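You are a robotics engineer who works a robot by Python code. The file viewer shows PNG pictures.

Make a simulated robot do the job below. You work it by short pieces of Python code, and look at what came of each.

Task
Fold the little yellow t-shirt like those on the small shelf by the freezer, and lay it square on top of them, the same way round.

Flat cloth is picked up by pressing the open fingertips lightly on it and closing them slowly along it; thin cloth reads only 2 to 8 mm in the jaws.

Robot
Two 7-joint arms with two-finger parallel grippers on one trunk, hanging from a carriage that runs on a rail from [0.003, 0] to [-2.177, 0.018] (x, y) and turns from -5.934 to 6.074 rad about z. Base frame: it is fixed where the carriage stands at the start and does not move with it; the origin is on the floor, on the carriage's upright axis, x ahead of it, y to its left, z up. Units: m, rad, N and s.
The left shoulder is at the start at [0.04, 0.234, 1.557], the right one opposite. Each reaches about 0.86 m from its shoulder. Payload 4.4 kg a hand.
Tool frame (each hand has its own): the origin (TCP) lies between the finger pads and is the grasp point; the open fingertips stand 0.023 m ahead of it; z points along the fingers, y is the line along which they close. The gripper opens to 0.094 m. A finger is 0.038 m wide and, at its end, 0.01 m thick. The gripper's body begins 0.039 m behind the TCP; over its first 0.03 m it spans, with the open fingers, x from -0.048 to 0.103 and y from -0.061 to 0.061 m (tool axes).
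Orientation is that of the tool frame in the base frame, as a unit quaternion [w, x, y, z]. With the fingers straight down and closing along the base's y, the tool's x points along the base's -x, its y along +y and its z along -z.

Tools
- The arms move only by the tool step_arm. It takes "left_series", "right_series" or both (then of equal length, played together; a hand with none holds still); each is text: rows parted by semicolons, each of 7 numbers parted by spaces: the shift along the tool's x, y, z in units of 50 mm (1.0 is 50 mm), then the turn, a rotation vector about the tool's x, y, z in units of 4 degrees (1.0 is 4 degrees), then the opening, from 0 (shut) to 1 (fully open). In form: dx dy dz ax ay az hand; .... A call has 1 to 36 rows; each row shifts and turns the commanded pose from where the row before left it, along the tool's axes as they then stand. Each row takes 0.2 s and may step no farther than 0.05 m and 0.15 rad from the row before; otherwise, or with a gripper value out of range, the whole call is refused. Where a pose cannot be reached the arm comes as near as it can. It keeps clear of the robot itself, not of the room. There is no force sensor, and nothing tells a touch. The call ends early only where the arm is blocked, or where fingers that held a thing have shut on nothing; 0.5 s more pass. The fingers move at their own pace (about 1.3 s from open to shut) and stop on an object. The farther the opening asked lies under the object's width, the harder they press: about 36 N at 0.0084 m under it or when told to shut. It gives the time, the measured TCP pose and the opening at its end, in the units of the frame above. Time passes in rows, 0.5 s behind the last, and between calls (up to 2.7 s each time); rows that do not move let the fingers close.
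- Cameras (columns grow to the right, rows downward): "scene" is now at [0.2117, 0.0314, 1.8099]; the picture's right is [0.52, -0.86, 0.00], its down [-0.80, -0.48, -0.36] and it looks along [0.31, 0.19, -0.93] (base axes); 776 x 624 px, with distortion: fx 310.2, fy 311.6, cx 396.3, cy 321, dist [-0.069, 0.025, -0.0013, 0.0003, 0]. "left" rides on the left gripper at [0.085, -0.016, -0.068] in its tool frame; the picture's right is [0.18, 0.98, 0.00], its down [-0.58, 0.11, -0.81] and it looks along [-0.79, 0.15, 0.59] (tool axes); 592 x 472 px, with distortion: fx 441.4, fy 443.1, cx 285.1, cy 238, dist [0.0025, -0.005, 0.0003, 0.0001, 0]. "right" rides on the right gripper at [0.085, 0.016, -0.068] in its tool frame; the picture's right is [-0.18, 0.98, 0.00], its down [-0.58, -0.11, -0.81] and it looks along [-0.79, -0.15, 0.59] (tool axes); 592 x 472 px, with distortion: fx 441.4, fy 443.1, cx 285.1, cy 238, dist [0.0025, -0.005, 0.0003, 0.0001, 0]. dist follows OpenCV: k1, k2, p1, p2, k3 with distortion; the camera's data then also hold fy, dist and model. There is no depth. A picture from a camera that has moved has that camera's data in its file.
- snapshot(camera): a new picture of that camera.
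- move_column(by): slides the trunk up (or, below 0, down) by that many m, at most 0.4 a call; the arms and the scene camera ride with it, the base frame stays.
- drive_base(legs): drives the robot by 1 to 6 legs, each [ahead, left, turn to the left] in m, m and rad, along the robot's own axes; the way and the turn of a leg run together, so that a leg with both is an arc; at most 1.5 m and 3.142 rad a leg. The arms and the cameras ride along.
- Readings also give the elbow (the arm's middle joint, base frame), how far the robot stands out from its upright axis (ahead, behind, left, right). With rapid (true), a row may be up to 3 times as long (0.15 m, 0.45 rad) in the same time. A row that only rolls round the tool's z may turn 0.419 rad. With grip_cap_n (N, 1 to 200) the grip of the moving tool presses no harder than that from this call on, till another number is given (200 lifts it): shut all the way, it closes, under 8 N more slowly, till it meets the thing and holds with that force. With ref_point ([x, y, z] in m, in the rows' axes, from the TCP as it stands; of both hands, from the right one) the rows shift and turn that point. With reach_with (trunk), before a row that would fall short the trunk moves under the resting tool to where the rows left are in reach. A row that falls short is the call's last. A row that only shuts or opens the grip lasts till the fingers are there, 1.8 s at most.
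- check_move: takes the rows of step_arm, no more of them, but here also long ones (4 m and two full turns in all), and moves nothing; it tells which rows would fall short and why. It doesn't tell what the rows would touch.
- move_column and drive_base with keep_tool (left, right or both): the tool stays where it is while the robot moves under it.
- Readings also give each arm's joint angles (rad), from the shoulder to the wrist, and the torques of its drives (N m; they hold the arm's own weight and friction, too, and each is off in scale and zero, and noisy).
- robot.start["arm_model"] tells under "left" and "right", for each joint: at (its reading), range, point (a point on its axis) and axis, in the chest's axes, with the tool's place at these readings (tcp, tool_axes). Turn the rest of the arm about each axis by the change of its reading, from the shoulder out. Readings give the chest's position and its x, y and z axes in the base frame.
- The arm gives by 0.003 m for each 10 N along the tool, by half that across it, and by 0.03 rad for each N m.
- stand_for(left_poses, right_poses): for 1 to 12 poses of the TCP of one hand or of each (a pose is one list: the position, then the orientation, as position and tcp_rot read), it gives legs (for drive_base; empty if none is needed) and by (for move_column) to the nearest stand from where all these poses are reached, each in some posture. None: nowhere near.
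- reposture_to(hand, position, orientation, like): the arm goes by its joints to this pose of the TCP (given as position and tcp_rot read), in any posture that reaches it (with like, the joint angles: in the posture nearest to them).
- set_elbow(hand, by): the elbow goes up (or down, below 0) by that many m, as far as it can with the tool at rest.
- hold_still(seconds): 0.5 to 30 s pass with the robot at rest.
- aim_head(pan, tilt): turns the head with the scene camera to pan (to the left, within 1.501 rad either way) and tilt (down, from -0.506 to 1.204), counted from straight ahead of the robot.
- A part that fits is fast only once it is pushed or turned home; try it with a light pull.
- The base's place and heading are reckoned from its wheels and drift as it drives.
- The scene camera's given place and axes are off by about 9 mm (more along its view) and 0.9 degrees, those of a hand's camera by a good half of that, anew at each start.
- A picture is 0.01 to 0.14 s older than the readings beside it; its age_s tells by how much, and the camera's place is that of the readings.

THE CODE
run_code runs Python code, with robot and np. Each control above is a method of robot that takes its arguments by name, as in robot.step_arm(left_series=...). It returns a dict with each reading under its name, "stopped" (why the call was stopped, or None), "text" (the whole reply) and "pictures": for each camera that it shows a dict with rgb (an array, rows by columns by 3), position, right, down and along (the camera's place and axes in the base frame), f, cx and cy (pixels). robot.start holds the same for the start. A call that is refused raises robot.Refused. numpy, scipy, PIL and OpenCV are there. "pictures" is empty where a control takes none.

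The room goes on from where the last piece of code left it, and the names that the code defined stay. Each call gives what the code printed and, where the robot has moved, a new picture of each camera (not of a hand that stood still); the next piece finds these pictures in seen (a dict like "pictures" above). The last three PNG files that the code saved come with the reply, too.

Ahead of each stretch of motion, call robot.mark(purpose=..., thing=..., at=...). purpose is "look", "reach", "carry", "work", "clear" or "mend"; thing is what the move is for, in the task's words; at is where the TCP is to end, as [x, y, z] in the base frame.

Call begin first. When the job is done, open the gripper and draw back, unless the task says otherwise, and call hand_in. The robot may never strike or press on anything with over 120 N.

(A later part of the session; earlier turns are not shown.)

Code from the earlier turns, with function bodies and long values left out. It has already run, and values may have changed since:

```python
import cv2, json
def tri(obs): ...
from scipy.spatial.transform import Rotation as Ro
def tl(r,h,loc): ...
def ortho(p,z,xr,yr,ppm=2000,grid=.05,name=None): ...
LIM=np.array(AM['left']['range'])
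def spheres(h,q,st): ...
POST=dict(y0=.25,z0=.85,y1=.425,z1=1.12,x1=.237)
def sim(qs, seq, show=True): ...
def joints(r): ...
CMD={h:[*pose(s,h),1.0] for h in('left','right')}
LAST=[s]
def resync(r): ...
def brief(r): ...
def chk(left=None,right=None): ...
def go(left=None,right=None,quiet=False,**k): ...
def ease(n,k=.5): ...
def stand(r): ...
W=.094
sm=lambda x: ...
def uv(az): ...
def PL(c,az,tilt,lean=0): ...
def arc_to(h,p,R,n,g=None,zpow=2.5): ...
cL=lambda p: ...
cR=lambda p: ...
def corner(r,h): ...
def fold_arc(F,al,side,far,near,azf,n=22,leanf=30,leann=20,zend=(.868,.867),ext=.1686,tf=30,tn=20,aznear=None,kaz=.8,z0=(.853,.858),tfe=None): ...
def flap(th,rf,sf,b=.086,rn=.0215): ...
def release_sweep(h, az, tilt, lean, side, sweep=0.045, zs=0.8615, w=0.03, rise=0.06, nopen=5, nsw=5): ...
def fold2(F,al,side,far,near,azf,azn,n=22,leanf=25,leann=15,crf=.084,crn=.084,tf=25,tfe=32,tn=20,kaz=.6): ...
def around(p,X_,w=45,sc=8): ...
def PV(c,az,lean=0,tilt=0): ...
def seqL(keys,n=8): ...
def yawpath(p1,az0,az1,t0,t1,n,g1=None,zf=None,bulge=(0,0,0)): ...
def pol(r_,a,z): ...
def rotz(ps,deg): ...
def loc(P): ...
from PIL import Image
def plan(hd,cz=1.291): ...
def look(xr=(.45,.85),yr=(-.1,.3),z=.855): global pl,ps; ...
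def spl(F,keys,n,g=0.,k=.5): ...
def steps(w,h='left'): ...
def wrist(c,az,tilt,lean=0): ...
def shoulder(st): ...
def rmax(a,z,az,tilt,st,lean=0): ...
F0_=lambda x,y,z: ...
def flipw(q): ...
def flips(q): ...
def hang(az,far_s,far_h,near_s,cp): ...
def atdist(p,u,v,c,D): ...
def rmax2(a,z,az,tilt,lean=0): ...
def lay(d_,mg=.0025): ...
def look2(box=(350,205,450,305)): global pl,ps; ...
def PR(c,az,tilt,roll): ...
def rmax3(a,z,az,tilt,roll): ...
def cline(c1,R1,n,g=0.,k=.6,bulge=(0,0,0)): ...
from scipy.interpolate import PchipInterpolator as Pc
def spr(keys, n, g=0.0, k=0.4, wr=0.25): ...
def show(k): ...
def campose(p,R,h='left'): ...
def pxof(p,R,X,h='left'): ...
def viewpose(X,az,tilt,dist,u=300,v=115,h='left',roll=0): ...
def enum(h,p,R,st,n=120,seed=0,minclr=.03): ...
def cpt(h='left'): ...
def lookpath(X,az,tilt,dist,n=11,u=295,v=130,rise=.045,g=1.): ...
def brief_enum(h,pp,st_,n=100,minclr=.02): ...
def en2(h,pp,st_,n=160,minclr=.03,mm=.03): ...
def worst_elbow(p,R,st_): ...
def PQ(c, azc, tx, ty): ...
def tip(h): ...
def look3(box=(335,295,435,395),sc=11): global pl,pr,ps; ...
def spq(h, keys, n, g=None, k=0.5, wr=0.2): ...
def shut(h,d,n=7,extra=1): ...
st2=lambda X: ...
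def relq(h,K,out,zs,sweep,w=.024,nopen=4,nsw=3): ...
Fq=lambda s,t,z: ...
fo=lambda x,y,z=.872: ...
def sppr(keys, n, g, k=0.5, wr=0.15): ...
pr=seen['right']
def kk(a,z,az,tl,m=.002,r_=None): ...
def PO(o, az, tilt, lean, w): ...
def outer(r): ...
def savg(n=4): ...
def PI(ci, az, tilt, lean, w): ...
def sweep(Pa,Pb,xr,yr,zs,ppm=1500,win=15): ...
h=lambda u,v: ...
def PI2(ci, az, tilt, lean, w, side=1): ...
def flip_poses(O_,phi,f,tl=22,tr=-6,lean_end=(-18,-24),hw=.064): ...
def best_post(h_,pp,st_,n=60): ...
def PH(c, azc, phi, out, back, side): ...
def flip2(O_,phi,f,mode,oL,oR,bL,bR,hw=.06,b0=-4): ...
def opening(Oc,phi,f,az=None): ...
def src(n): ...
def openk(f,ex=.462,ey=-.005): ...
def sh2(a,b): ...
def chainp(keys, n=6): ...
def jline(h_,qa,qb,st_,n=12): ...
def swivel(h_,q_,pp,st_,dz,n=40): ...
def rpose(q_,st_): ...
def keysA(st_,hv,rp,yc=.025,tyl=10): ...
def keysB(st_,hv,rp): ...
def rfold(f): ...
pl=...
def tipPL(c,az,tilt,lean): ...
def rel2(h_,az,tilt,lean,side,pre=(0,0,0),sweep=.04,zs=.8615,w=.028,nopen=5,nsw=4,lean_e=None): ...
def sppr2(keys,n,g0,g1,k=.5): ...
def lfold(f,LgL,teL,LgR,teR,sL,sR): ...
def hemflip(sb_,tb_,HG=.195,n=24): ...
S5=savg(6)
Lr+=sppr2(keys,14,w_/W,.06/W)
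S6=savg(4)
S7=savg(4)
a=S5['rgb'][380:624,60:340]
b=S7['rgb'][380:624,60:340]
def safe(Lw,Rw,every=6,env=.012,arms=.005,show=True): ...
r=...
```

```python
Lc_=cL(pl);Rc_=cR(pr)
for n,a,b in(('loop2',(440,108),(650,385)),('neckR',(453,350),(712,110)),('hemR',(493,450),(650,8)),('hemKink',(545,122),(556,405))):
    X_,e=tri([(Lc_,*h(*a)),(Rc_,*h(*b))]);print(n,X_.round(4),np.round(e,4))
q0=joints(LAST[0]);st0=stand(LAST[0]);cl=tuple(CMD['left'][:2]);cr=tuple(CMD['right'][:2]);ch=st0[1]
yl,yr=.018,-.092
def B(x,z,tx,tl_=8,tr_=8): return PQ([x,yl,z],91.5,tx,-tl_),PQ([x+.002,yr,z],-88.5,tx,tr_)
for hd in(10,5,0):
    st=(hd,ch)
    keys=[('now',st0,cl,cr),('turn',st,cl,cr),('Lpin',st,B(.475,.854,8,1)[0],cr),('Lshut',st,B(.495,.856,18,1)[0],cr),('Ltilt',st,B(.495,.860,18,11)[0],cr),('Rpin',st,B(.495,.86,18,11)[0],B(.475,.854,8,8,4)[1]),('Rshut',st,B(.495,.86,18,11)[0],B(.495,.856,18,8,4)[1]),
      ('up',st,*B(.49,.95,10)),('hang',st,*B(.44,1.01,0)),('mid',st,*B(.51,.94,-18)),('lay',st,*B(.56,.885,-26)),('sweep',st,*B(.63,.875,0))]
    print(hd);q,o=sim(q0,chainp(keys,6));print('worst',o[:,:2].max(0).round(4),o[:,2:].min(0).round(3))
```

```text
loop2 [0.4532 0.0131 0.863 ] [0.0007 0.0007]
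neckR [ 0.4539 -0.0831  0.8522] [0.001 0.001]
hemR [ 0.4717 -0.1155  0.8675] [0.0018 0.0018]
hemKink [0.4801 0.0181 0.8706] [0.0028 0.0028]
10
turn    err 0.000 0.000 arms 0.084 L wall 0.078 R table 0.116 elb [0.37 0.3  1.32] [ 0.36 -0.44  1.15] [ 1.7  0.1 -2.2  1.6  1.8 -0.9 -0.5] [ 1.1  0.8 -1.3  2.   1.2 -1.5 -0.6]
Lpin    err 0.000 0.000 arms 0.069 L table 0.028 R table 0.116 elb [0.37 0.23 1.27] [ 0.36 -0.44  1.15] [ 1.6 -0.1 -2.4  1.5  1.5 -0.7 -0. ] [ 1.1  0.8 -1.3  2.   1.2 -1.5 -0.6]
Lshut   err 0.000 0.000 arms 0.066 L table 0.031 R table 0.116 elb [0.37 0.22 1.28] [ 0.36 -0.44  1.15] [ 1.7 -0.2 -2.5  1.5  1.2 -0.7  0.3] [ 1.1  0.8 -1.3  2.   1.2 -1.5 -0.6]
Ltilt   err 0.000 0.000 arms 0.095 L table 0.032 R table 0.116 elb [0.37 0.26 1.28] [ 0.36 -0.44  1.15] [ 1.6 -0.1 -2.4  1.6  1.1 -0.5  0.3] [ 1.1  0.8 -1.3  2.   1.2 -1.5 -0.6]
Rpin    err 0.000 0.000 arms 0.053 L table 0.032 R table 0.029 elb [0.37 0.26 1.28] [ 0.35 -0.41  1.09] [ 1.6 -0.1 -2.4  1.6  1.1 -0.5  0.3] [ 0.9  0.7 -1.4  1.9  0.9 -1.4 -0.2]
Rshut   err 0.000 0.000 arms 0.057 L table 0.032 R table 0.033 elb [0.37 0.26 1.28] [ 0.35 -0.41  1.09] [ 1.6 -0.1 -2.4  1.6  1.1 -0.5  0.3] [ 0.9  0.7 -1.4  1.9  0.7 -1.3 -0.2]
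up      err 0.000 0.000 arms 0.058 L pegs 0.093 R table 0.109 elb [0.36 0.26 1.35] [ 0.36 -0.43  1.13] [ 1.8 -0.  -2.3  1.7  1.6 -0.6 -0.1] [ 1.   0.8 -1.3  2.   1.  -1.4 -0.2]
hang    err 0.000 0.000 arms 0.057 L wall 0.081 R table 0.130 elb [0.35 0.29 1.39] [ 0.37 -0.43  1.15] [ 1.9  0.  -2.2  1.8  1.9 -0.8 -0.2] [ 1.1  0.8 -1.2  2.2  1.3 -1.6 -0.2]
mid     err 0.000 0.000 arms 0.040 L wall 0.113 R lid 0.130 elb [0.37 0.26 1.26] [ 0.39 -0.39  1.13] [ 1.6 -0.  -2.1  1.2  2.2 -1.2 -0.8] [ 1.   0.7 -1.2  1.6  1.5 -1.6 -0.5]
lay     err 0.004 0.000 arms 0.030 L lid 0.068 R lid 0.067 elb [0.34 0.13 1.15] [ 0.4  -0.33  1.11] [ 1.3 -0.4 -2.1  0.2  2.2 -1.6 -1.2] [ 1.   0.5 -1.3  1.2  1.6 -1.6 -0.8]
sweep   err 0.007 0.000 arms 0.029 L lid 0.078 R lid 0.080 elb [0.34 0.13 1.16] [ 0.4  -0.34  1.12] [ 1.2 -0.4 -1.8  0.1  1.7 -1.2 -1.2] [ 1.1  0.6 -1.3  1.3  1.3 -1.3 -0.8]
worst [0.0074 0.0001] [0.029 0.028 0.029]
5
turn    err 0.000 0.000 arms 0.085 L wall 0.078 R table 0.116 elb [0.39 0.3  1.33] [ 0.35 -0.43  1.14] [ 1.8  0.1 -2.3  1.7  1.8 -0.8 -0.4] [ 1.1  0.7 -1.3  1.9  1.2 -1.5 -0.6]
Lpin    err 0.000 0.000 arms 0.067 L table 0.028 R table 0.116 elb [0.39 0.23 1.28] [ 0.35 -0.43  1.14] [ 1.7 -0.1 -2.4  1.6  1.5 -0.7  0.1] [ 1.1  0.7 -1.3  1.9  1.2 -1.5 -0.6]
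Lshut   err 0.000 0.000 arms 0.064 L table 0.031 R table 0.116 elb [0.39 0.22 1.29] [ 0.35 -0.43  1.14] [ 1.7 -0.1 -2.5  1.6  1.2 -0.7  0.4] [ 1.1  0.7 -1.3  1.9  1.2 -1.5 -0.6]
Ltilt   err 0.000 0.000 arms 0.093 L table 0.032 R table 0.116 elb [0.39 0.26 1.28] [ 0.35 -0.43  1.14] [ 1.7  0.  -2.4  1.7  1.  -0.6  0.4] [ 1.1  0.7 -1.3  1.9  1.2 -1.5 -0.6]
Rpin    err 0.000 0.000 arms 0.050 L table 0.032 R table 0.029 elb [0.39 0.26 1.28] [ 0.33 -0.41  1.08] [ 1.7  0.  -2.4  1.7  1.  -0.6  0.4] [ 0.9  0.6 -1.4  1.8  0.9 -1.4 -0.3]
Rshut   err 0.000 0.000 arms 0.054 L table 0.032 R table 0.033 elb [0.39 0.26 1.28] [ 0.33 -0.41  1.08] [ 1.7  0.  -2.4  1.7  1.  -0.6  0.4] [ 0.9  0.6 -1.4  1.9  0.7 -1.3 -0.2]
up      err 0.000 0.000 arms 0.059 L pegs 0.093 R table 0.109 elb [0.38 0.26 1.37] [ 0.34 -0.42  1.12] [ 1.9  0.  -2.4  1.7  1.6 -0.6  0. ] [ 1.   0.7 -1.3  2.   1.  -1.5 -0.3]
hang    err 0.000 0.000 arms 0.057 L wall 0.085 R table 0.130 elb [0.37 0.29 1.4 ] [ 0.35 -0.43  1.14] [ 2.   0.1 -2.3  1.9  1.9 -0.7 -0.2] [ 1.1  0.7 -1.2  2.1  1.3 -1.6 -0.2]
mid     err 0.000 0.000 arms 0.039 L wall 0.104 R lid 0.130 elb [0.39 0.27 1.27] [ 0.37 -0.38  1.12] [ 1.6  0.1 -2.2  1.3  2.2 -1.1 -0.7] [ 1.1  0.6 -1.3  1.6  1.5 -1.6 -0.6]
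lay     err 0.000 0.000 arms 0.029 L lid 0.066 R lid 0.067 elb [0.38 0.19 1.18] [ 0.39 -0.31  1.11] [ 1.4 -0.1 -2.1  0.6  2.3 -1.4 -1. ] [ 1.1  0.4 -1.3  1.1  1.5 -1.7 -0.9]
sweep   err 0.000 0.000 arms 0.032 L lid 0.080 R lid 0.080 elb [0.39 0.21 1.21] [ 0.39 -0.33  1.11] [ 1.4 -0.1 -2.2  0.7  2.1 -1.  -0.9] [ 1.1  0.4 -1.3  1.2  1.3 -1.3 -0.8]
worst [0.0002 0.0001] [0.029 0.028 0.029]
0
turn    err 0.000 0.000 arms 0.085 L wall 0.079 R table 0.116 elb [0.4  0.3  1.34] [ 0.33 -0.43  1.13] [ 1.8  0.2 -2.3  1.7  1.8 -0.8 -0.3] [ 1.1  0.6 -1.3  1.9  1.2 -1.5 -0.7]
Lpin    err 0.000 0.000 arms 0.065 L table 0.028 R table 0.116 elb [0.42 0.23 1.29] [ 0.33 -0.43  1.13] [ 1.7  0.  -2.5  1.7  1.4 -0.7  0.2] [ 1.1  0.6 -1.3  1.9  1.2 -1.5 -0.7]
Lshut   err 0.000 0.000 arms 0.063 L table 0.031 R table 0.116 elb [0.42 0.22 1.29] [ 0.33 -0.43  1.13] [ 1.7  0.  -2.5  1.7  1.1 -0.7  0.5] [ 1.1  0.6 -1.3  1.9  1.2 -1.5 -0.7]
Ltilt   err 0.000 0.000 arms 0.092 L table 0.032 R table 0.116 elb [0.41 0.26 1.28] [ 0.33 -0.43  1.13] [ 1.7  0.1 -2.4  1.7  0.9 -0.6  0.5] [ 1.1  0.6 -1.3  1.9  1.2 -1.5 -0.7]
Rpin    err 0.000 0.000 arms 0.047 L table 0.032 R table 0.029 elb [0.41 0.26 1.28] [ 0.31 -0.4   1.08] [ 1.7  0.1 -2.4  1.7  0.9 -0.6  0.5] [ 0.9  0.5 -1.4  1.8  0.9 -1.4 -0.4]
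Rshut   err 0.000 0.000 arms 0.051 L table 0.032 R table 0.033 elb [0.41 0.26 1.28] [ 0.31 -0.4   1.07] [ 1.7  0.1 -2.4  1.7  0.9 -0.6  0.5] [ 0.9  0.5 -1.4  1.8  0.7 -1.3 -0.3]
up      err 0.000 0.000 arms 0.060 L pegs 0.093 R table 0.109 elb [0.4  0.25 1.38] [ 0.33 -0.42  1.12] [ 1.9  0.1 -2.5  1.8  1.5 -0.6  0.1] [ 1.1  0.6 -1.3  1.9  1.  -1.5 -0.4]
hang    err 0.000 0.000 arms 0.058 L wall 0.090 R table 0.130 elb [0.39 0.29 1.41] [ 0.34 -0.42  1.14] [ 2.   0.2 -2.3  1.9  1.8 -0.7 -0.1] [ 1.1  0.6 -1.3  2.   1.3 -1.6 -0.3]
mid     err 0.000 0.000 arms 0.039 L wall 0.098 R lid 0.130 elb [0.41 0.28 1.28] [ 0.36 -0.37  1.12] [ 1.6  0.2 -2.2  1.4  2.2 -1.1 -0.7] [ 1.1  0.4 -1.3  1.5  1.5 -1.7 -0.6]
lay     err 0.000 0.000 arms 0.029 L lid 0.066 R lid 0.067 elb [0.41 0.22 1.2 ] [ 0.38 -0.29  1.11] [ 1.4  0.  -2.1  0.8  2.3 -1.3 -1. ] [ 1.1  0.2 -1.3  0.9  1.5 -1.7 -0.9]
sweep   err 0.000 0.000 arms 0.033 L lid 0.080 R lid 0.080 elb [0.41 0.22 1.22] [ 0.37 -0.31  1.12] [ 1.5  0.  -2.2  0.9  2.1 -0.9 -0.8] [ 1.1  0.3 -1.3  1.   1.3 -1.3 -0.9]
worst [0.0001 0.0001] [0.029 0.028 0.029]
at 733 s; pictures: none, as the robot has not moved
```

```python
POST['y0']+=.0;POST['x1']=.237
robot.mark(purpose='reach',thing='folded yellow t-shirt (both shoulders, to turn it print up)',at=[.475,.018,.876])
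r=robot.drive_base(legs=[[0,0,-0.315]],keep_tool='both');LAST[0]=r;brief(r);resync(r);print(stand(r))
look3((370,290,490,410),8)
S8=savg(4);ortho(S8,0.86,(0.42,0.68),(-0.16,0.10),3800,0.02,'o.png')
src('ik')
```

```text
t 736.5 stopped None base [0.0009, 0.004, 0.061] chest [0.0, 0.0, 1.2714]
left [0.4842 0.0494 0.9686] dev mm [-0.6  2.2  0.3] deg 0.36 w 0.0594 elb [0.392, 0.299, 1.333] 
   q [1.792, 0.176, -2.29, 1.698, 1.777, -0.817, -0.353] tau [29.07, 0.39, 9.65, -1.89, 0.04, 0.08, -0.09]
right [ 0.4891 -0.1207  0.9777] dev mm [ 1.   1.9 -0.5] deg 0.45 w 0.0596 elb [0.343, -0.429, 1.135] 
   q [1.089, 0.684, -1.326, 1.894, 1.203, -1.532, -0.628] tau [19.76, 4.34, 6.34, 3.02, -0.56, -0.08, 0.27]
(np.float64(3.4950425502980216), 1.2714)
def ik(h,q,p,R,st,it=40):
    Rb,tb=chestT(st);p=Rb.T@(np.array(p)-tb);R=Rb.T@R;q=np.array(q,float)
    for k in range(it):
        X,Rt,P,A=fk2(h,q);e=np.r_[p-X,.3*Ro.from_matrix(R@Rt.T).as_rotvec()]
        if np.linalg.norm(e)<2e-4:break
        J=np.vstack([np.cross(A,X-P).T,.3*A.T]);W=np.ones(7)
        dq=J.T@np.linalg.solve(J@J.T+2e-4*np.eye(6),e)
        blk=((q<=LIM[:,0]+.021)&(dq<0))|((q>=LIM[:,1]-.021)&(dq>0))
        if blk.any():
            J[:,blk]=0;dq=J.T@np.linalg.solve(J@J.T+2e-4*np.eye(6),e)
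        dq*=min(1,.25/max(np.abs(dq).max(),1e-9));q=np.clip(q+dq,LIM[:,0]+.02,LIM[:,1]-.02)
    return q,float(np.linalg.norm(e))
at 737 s; pictures: scene, r.png, c.png, o.png
```

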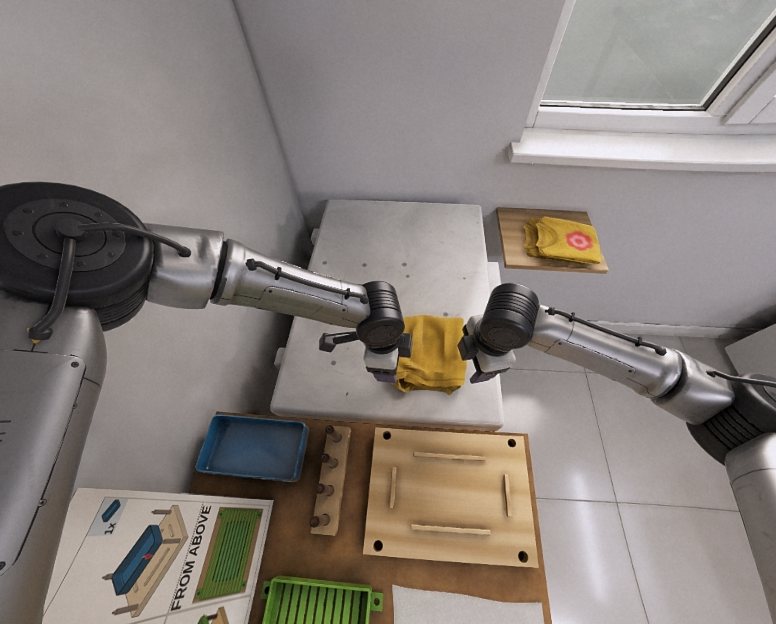

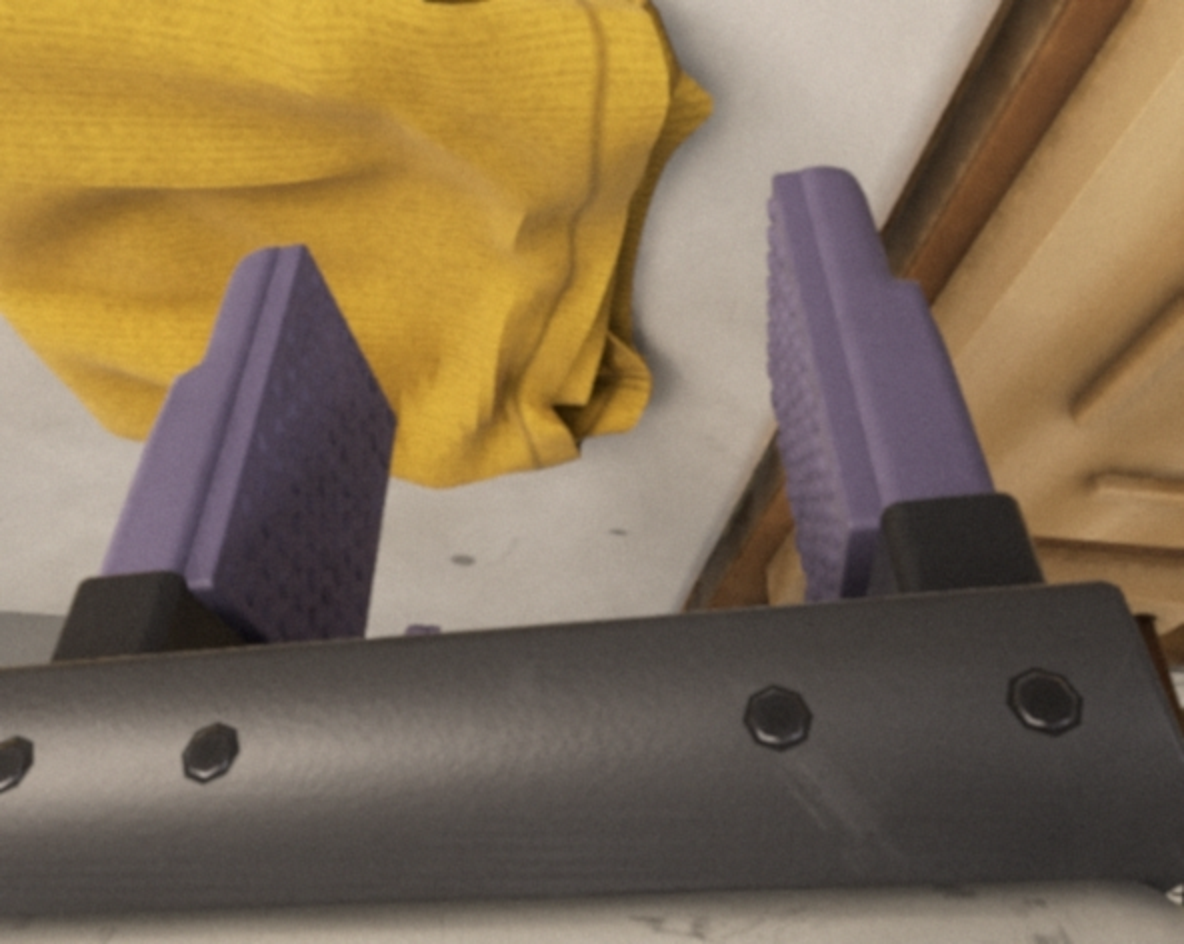

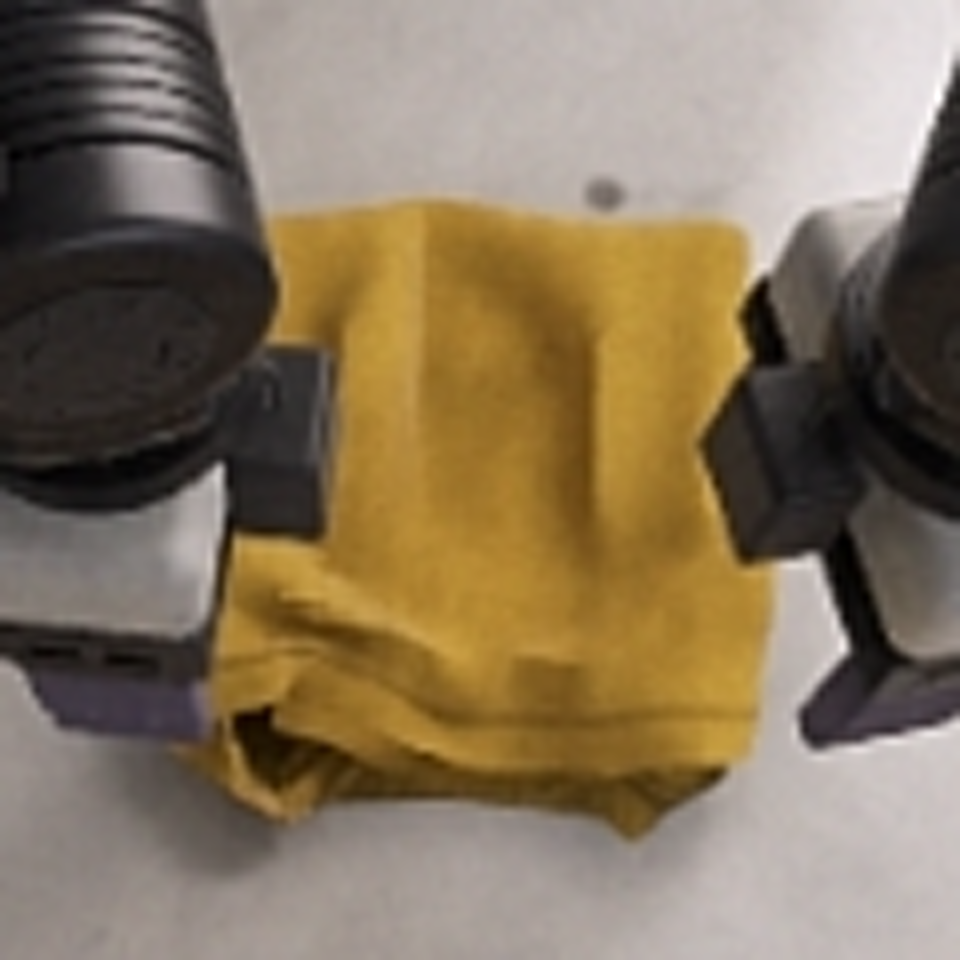

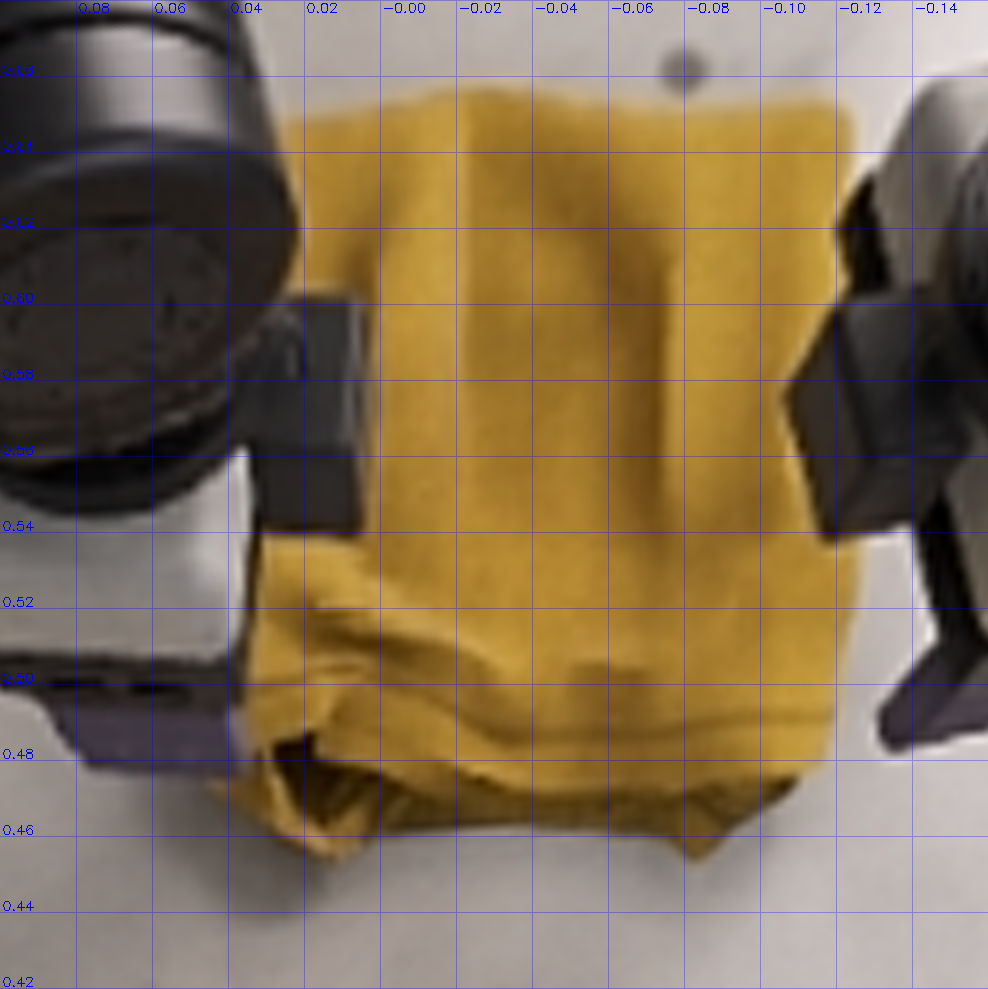

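```python
LIM0=LIM.copy()
def PN(pin_,azc,tx,ty,w):
    # pin_: tip edge of the inner (+x) pad
    R=PQ([0,0,0],azc,tx,ty)[1];d=R[:,1]*np.sign(R[0,1])
    return PQ(np.array(pin_)-d*w/2,azc,tx,ty)
yl,yr=.019,-.091;xl,xr=.502,.501;w0=.055
def via(h_,P1,P2,n,g):
    p0,R0,g0=CMD[h_];o=[];K=np.array([p0,P1[0],P2[0]]);d=np.r_[0,np.cumsum(np.linalg.norm(np.diff(K,axis=0),axis=1))];F=Pc(d/d[-1],K);rv=Ro.from_matrix(R0.T@P2[1]).as_rotvec()
    for f in ease(n,.6): o.append((F(f),R0@Ro.from_rotvec(rv*sm(min(1,f/(d[1]/d[-1])))).as_matrix(),g0+(g-g0)*min(1,2*f)))
    return o
TYL,TYR=0,6
Lw=via('left',PN([xl,yl,.895],91.5,6,TYL,w0),PN([xl,yl,.8575],91.5,6,TYL,w0),13,w0/W)
Rw=via('right',PN([xr,yr,.895],-88.5,6,TYR,w0),PN([xr,yr,.859],-88.5,6,TYR,w0),13,w0/W)
LIM[2,0]=-2.31
ok=safe(Lw,Rw,every=4)
```

```text
0       err 0.000 0.000 arms 0.079 L wall 0.079 R table 0.113 elb [0.39 0.3  1.33] [ 0.34 -0.43  1.13] [ 1.8  0.2 -2.3  1.7  1.8 -0.8 -0.3] [ 1.1  0.7 -1.3  1.9  1.2 -1.5 -0.6]
4       err 0.000 0.000 arms 0.042 L table 0.082 R table 0.087 elb [0.4  0.27 1.31] [ 0.34 -0.42  1.11] [ 1.7  0.1 -2.3  1.7  1.6 -0.8 -0.1] [ 1.   0.7 -1.3  1.9  1.1 -1.5 -0.4]
8       err 0.000 0.000 arms 0.026 L table 0.048 R table 0.049 elb [0.4  0.26 1.28] [ 0.33 -0.41  1.09] [ 1.6  0.1 -2.3  1.6  1.5 -0.8  0. ] [ 0.9  0.6 -1.4  1.9  1.  -1.4 -0.3]
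12      err 0.000 0.000 arms 0.026 L table 0.031 R table 0.031 elb [0.4  0.26 1.25] [ 0.32 -0.41  1.08] [ 1.6  0.1 -2.3  1.6  1.4 -0.8  0. ] [ 0.9  0.6 -1.4  1.8  0.9 -1.4 -0.3]
worst [0.0001 0.0002] [0.0259 0.0308 0.0305]
check: every row is in reach
OK
at 737 s; pictures: scene
```

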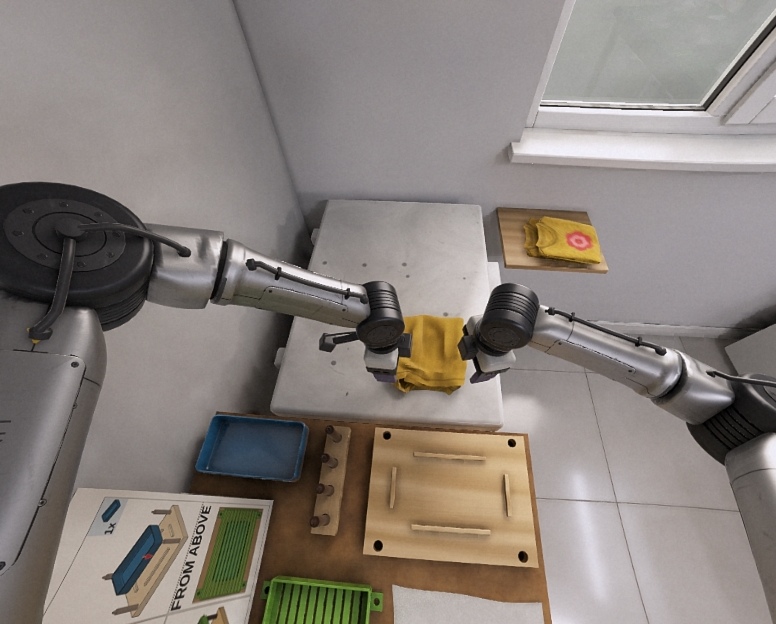

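```python
TYL,TYR=0,8
Lw=via('left',PN([xl,yl,.895],91.5,6,TYL,w0),PN([xl,yl,.8575],91.5,6,TYL,w0),13,w0/W)
Rw=via('right',PN([xr,yr,.895],-88.5,6,TYR,w0),PN([xr,yr,.8597],-88.5,6,TYR,w0),13,w0/W)
if safe(Lw,Rw,show=False):
    r=go(Lw[:7],Rw[:7]);look3((370,290,510,420),7)
```

```text
worst [0.0001 0.0002] [0.032  0.0308 0.0307]
check: every row is in reach
OK
t 738.4 stopped None base [0.0009, 0.004, 0.061] chest [0.0, -0.0, 1.2744]
left [0.4725 0.0188 0.9223] dev mm [ 0.  -0.1  0.3] deg 0.27 w 0.0566 elb [0.4, 0.278, 1.276] 
   q [1.625, 0.12, -2.208, 1.669, 1.442, -0.925, 0.0] tau [29.74, 0.32, 9.98, -0.2, 0.02, -0.01, -0.07]
right [ 0.4716 -0.0954  0.9253] dev mm [-0.3  0.3 -0.8] deg 0.22 w 0.0566 elb [0.328, -0.418, 1.098] 
   q [0.96, 0.648, -1.34, 1.901, 1.023, -1.415, -0.363] tau [19.81, 4.75, 6.47, 3.73, -0.45, -0.04, 0.22]
at 738 s; pictures: scene, right, left, l.png, r.png, c.png
```

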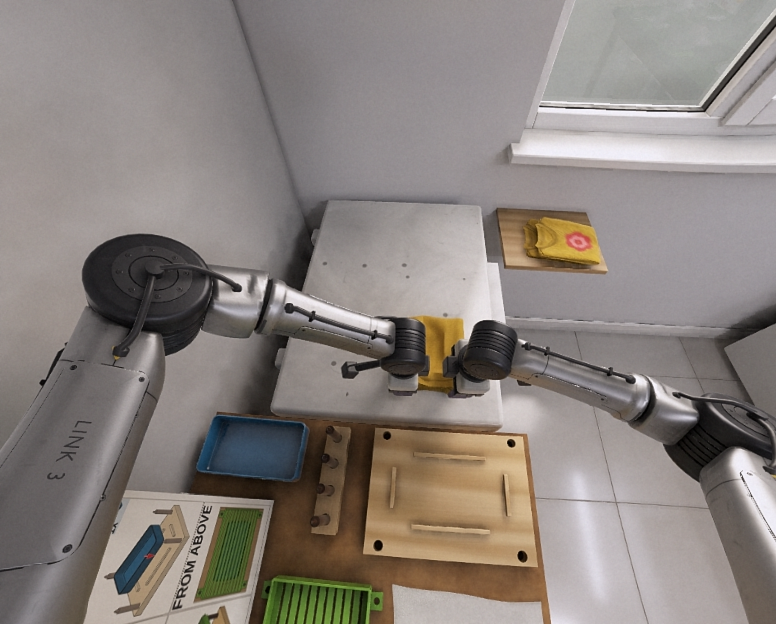

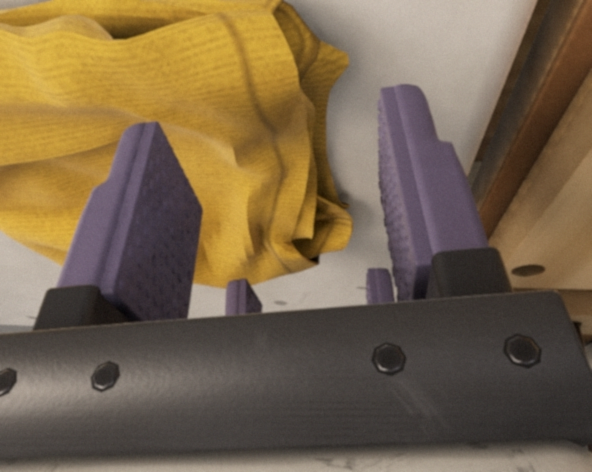

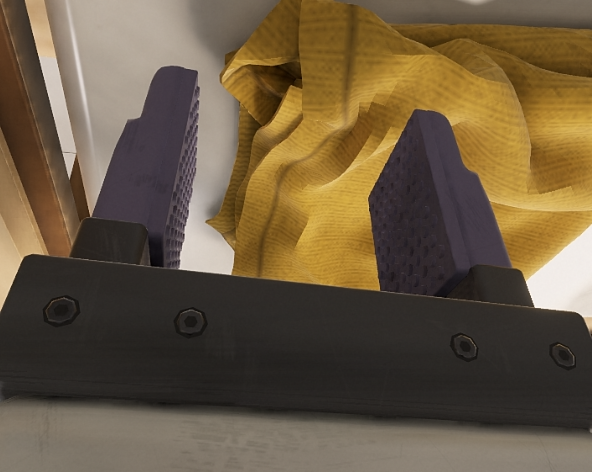

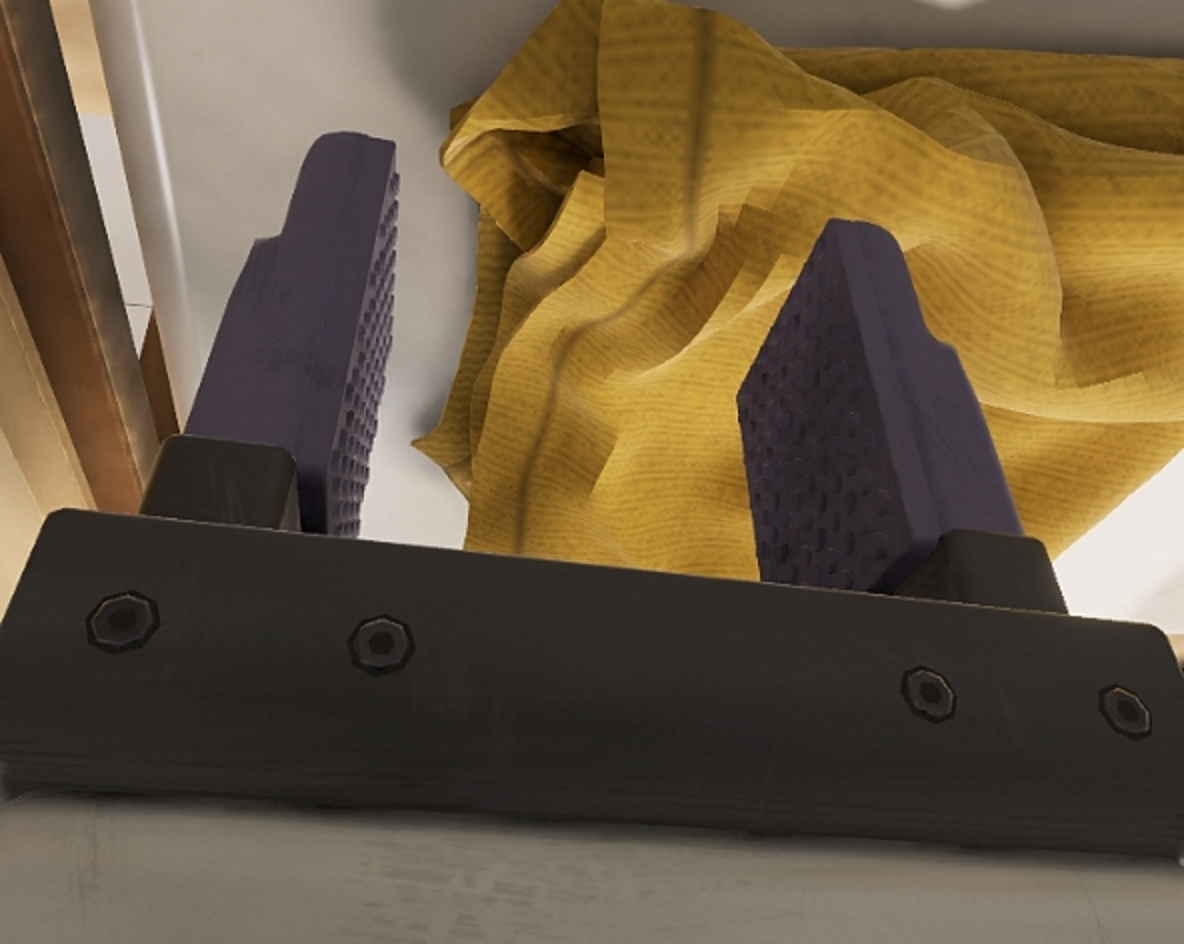

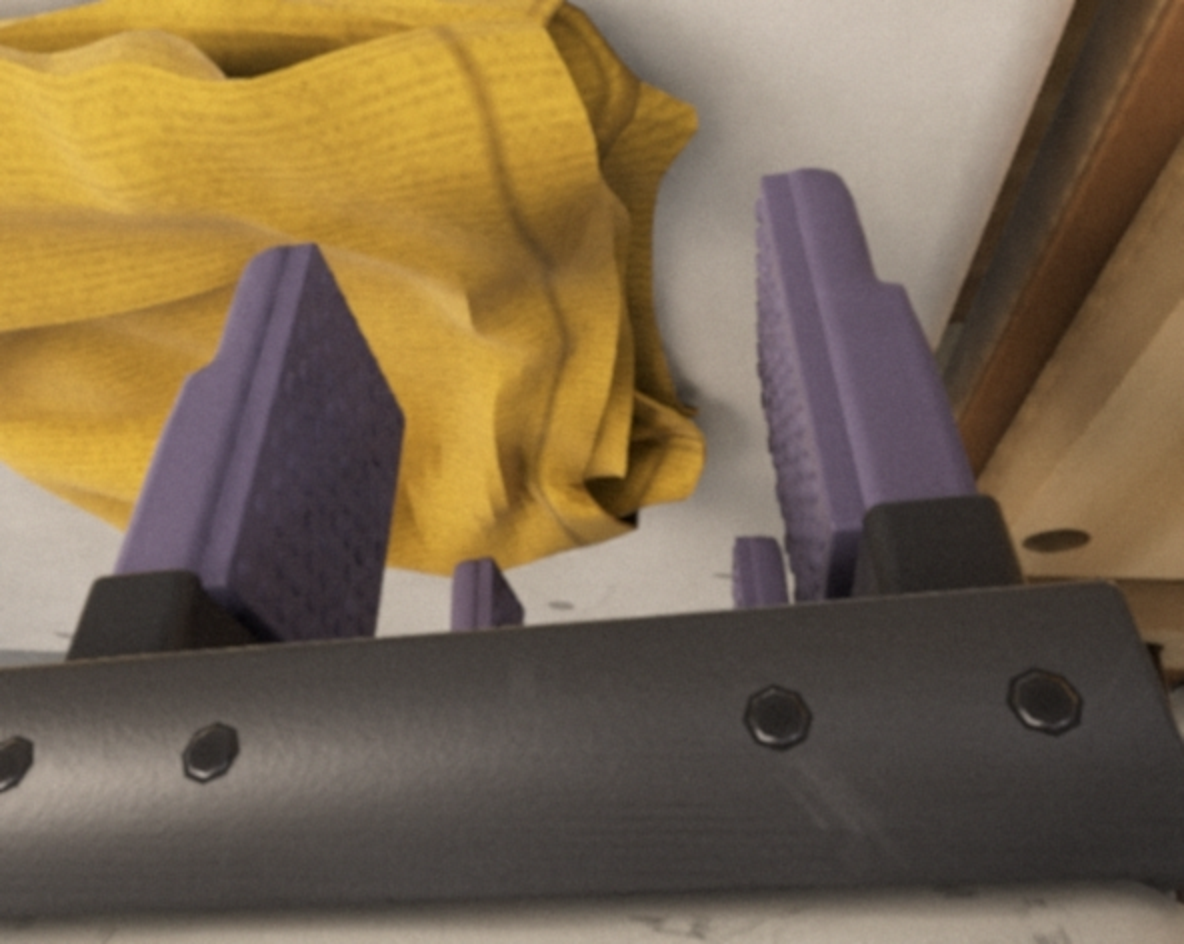

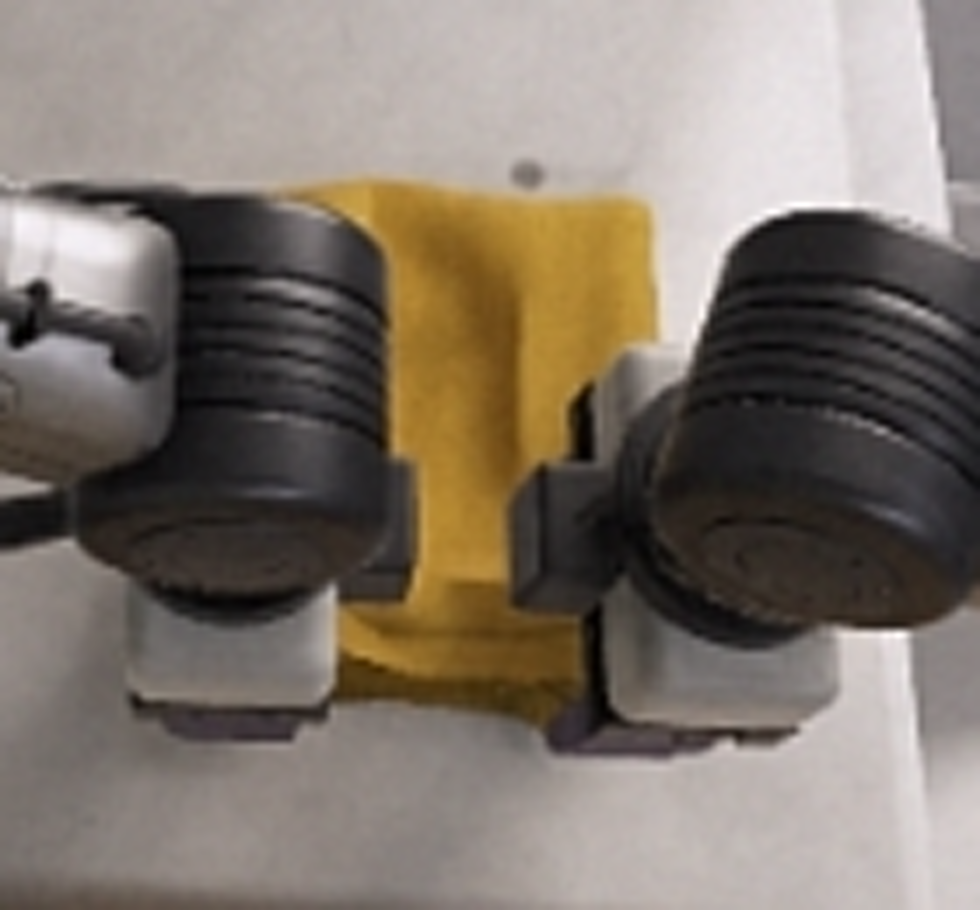

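```python
r=go(Lw[7:],Rw[7:]);look3((370,300,510,430),7)
for h_ in('left','right'):
    w=r[h_+'_gripper_width'];print(h_,[tl(r,h_,[sx*.019,sy*w/2,.023]).round(4) for sy in(-1,1) for sx in(-1,1)])
```

```text
t 740.1 stopped None base [0.0009, 0.004, 0.061] chest [0.0004, 0.0, 1.2737]
left [0.4729 0.0182 0.8795] dev mm [ 0.6 -0.1  2. ] deg 0.30 w 0.0566 elb [0.398, 0.278, 1.232] 
   q [1.508, 0.122, -2.187, 1.599, 1.342, -0.939, 0.003] tau [25.58, -0.13, 7.71, 0.45, 0.01, 0.13, 0.0]
right [ 0.472 -0.095  0.88 ] dev mm [ 0.7 -0.3  0.6] deg 0.37 w 0.0566 elb [0.319, -0.412, 1.079] 
   q [0.899, 0.628, -1.374, 1.831, 0.941, -1.335, -0.363] tau [16.76, 4.41, 4.82, 3.45, -0.45, 0.03, 0.3]
left [array([ 0.4477, -0.0016,  0.8537]), array([0.4468, 0.0364, 0.8535]), array([ 0.504 , -0.0002,  0.8598]), array([0.503 , 0.0378, 0.8595])]
right [array([ 0.502 , -0.0726,  0.8631]), array([ 0.5033, -0.1102,  0.858 ]), array([ 0.4458, -0.0736,  0.8567]), array([ 0.447 , -0.1112,  0.8516])]
at 740 s; pictures: scene, right, left, l.png, r.png, c.png
```

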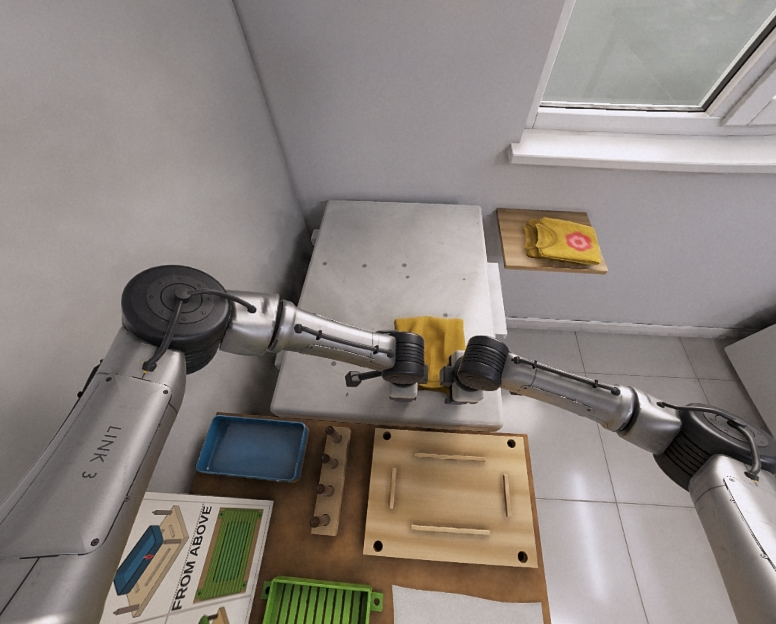

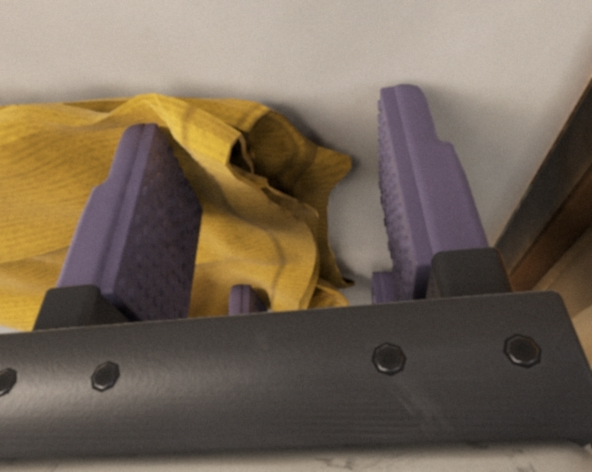

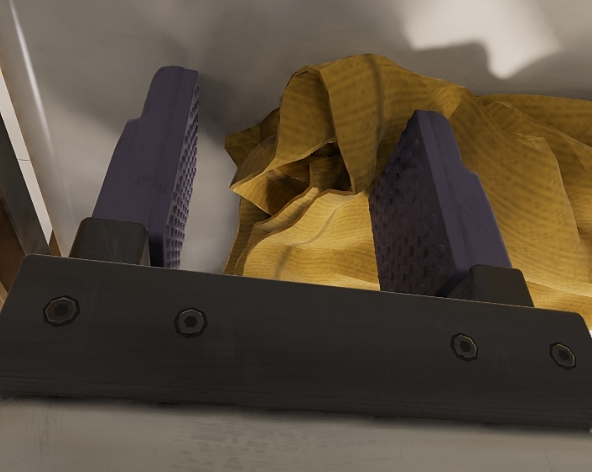

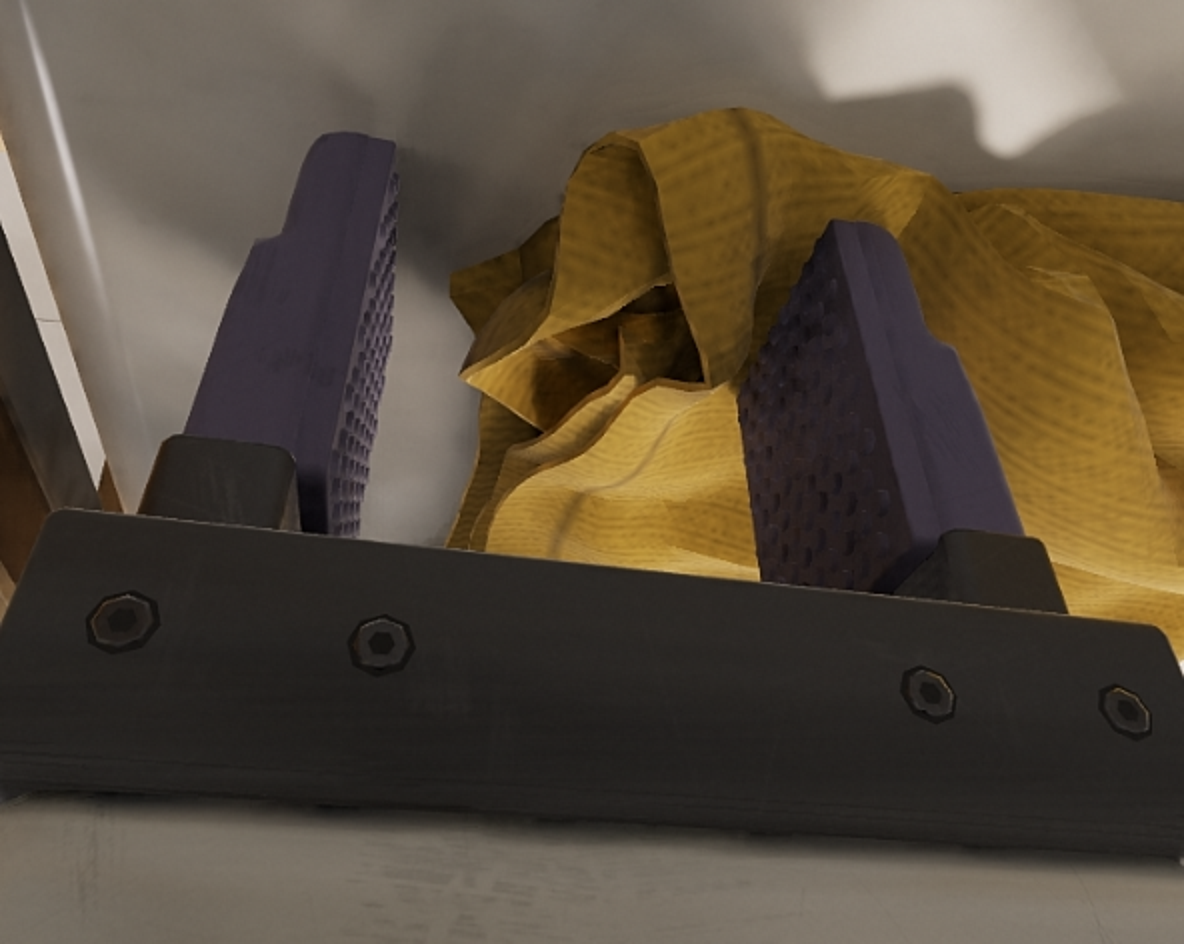

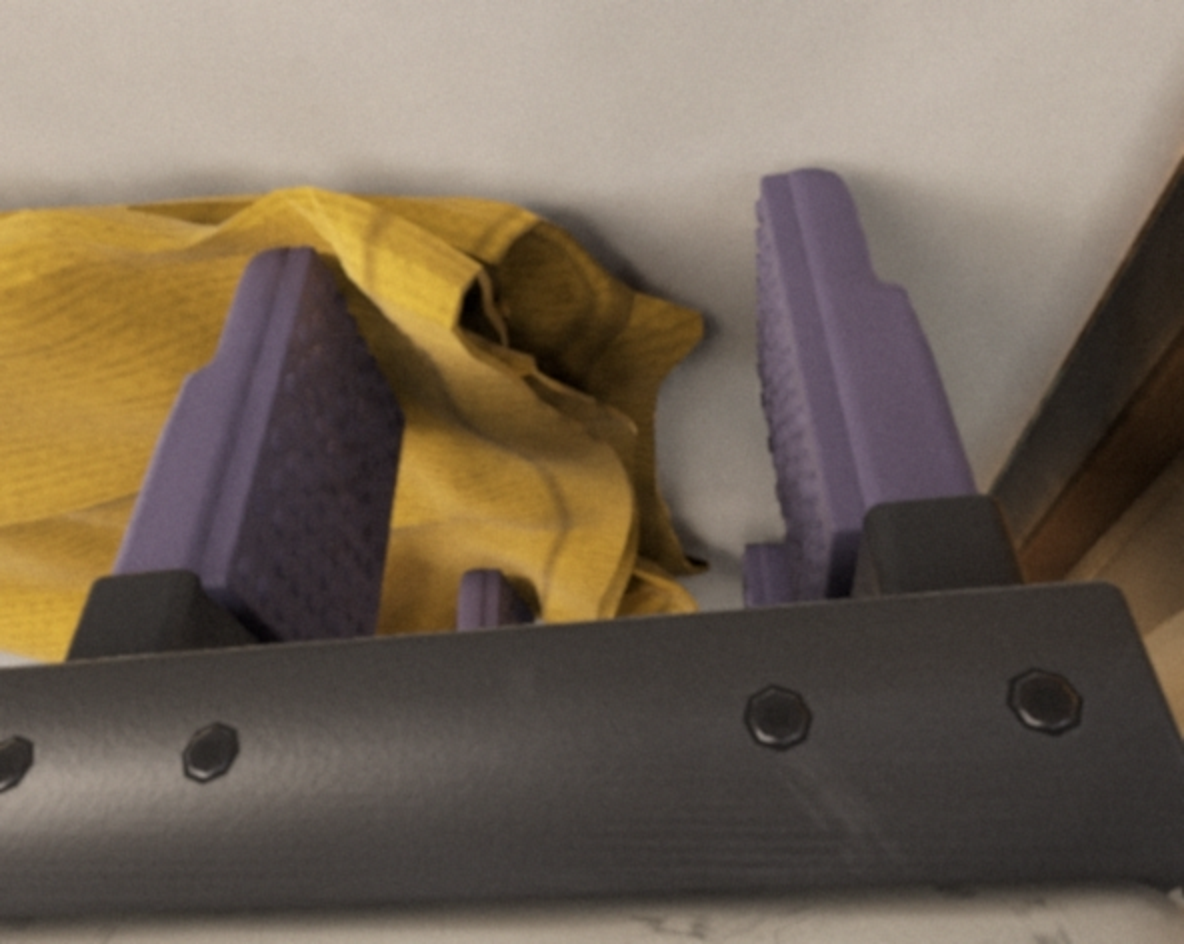

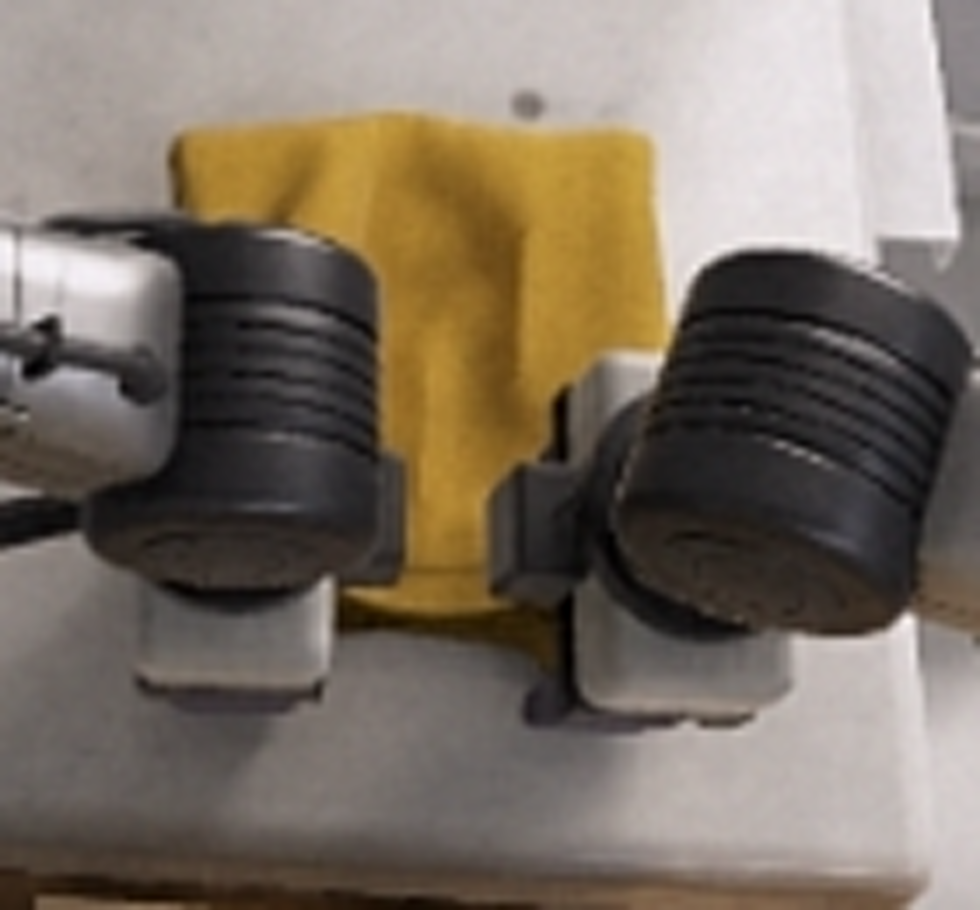

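```python
TYL,TYR=0,5;n=11;Lw=[];Rw=[]
for i in range(-1,n+3):
    wa=max(.012,w0*(1-max(0,i-1)/n));g=max(0,w0*(1-max(0,i)/n))/W
    ll=min(20,np.degrees(np.arcsin(.0100/(wa+.006))));lr=min(20,np.degrees(np.arcsin(.0085/(wa+.006))))
    if i<0: ll=(ll+6)/2;lr=(lr+6)/2
    Lw.append((*PN([xl,yl,.858],91.5,ll,TYL,wa),g));Rw.append((*PN([xr,yr,.8585],-88.5,lr,TYR+(1.5 if i<0 else 0),wa),g))
if safe(Lw,Rw,show=False):
    r=go(Lw,Rw);look3((370,300,510,430),7)
```

```text
worst [0.0001 0.0001] [0.0237 0.0244 0.0257]
check: every row is in reach
OK
t 749.0 stopped None base [0.0009, 0.004, 0.061] chest [0.0004, -0.0001, 1.2716]
left [0.489  0.0172 0.8805] dev mm [ 0.5 -1.6  2.9] deg 0.26 w 0.0084 elb [0.398, 0.278, 1.228] 
   q [1.503, 0.122, -2.204, 1.662, 0.995, -0.977, 0.253] tau [24.25, 0.07, 7.04, 0.06, 0.09, -0.13, -0.04]
right [ 0.4881 -0.0925  0.8812] dev mm [0.6 0.5 3.2] deg 0.25 w 0.009 elb [0.317, -0.411, 1.073] 
   q [0.89, 0.623, -1.41, 1.881, 0.656, -1.321, -0.255] tau [16.11, 5.04, 4.28, 2.11, -0.62, -0.16, 0.17]
at 749 s; pictures: scene, right, left, l.png, r.png, c.png
```

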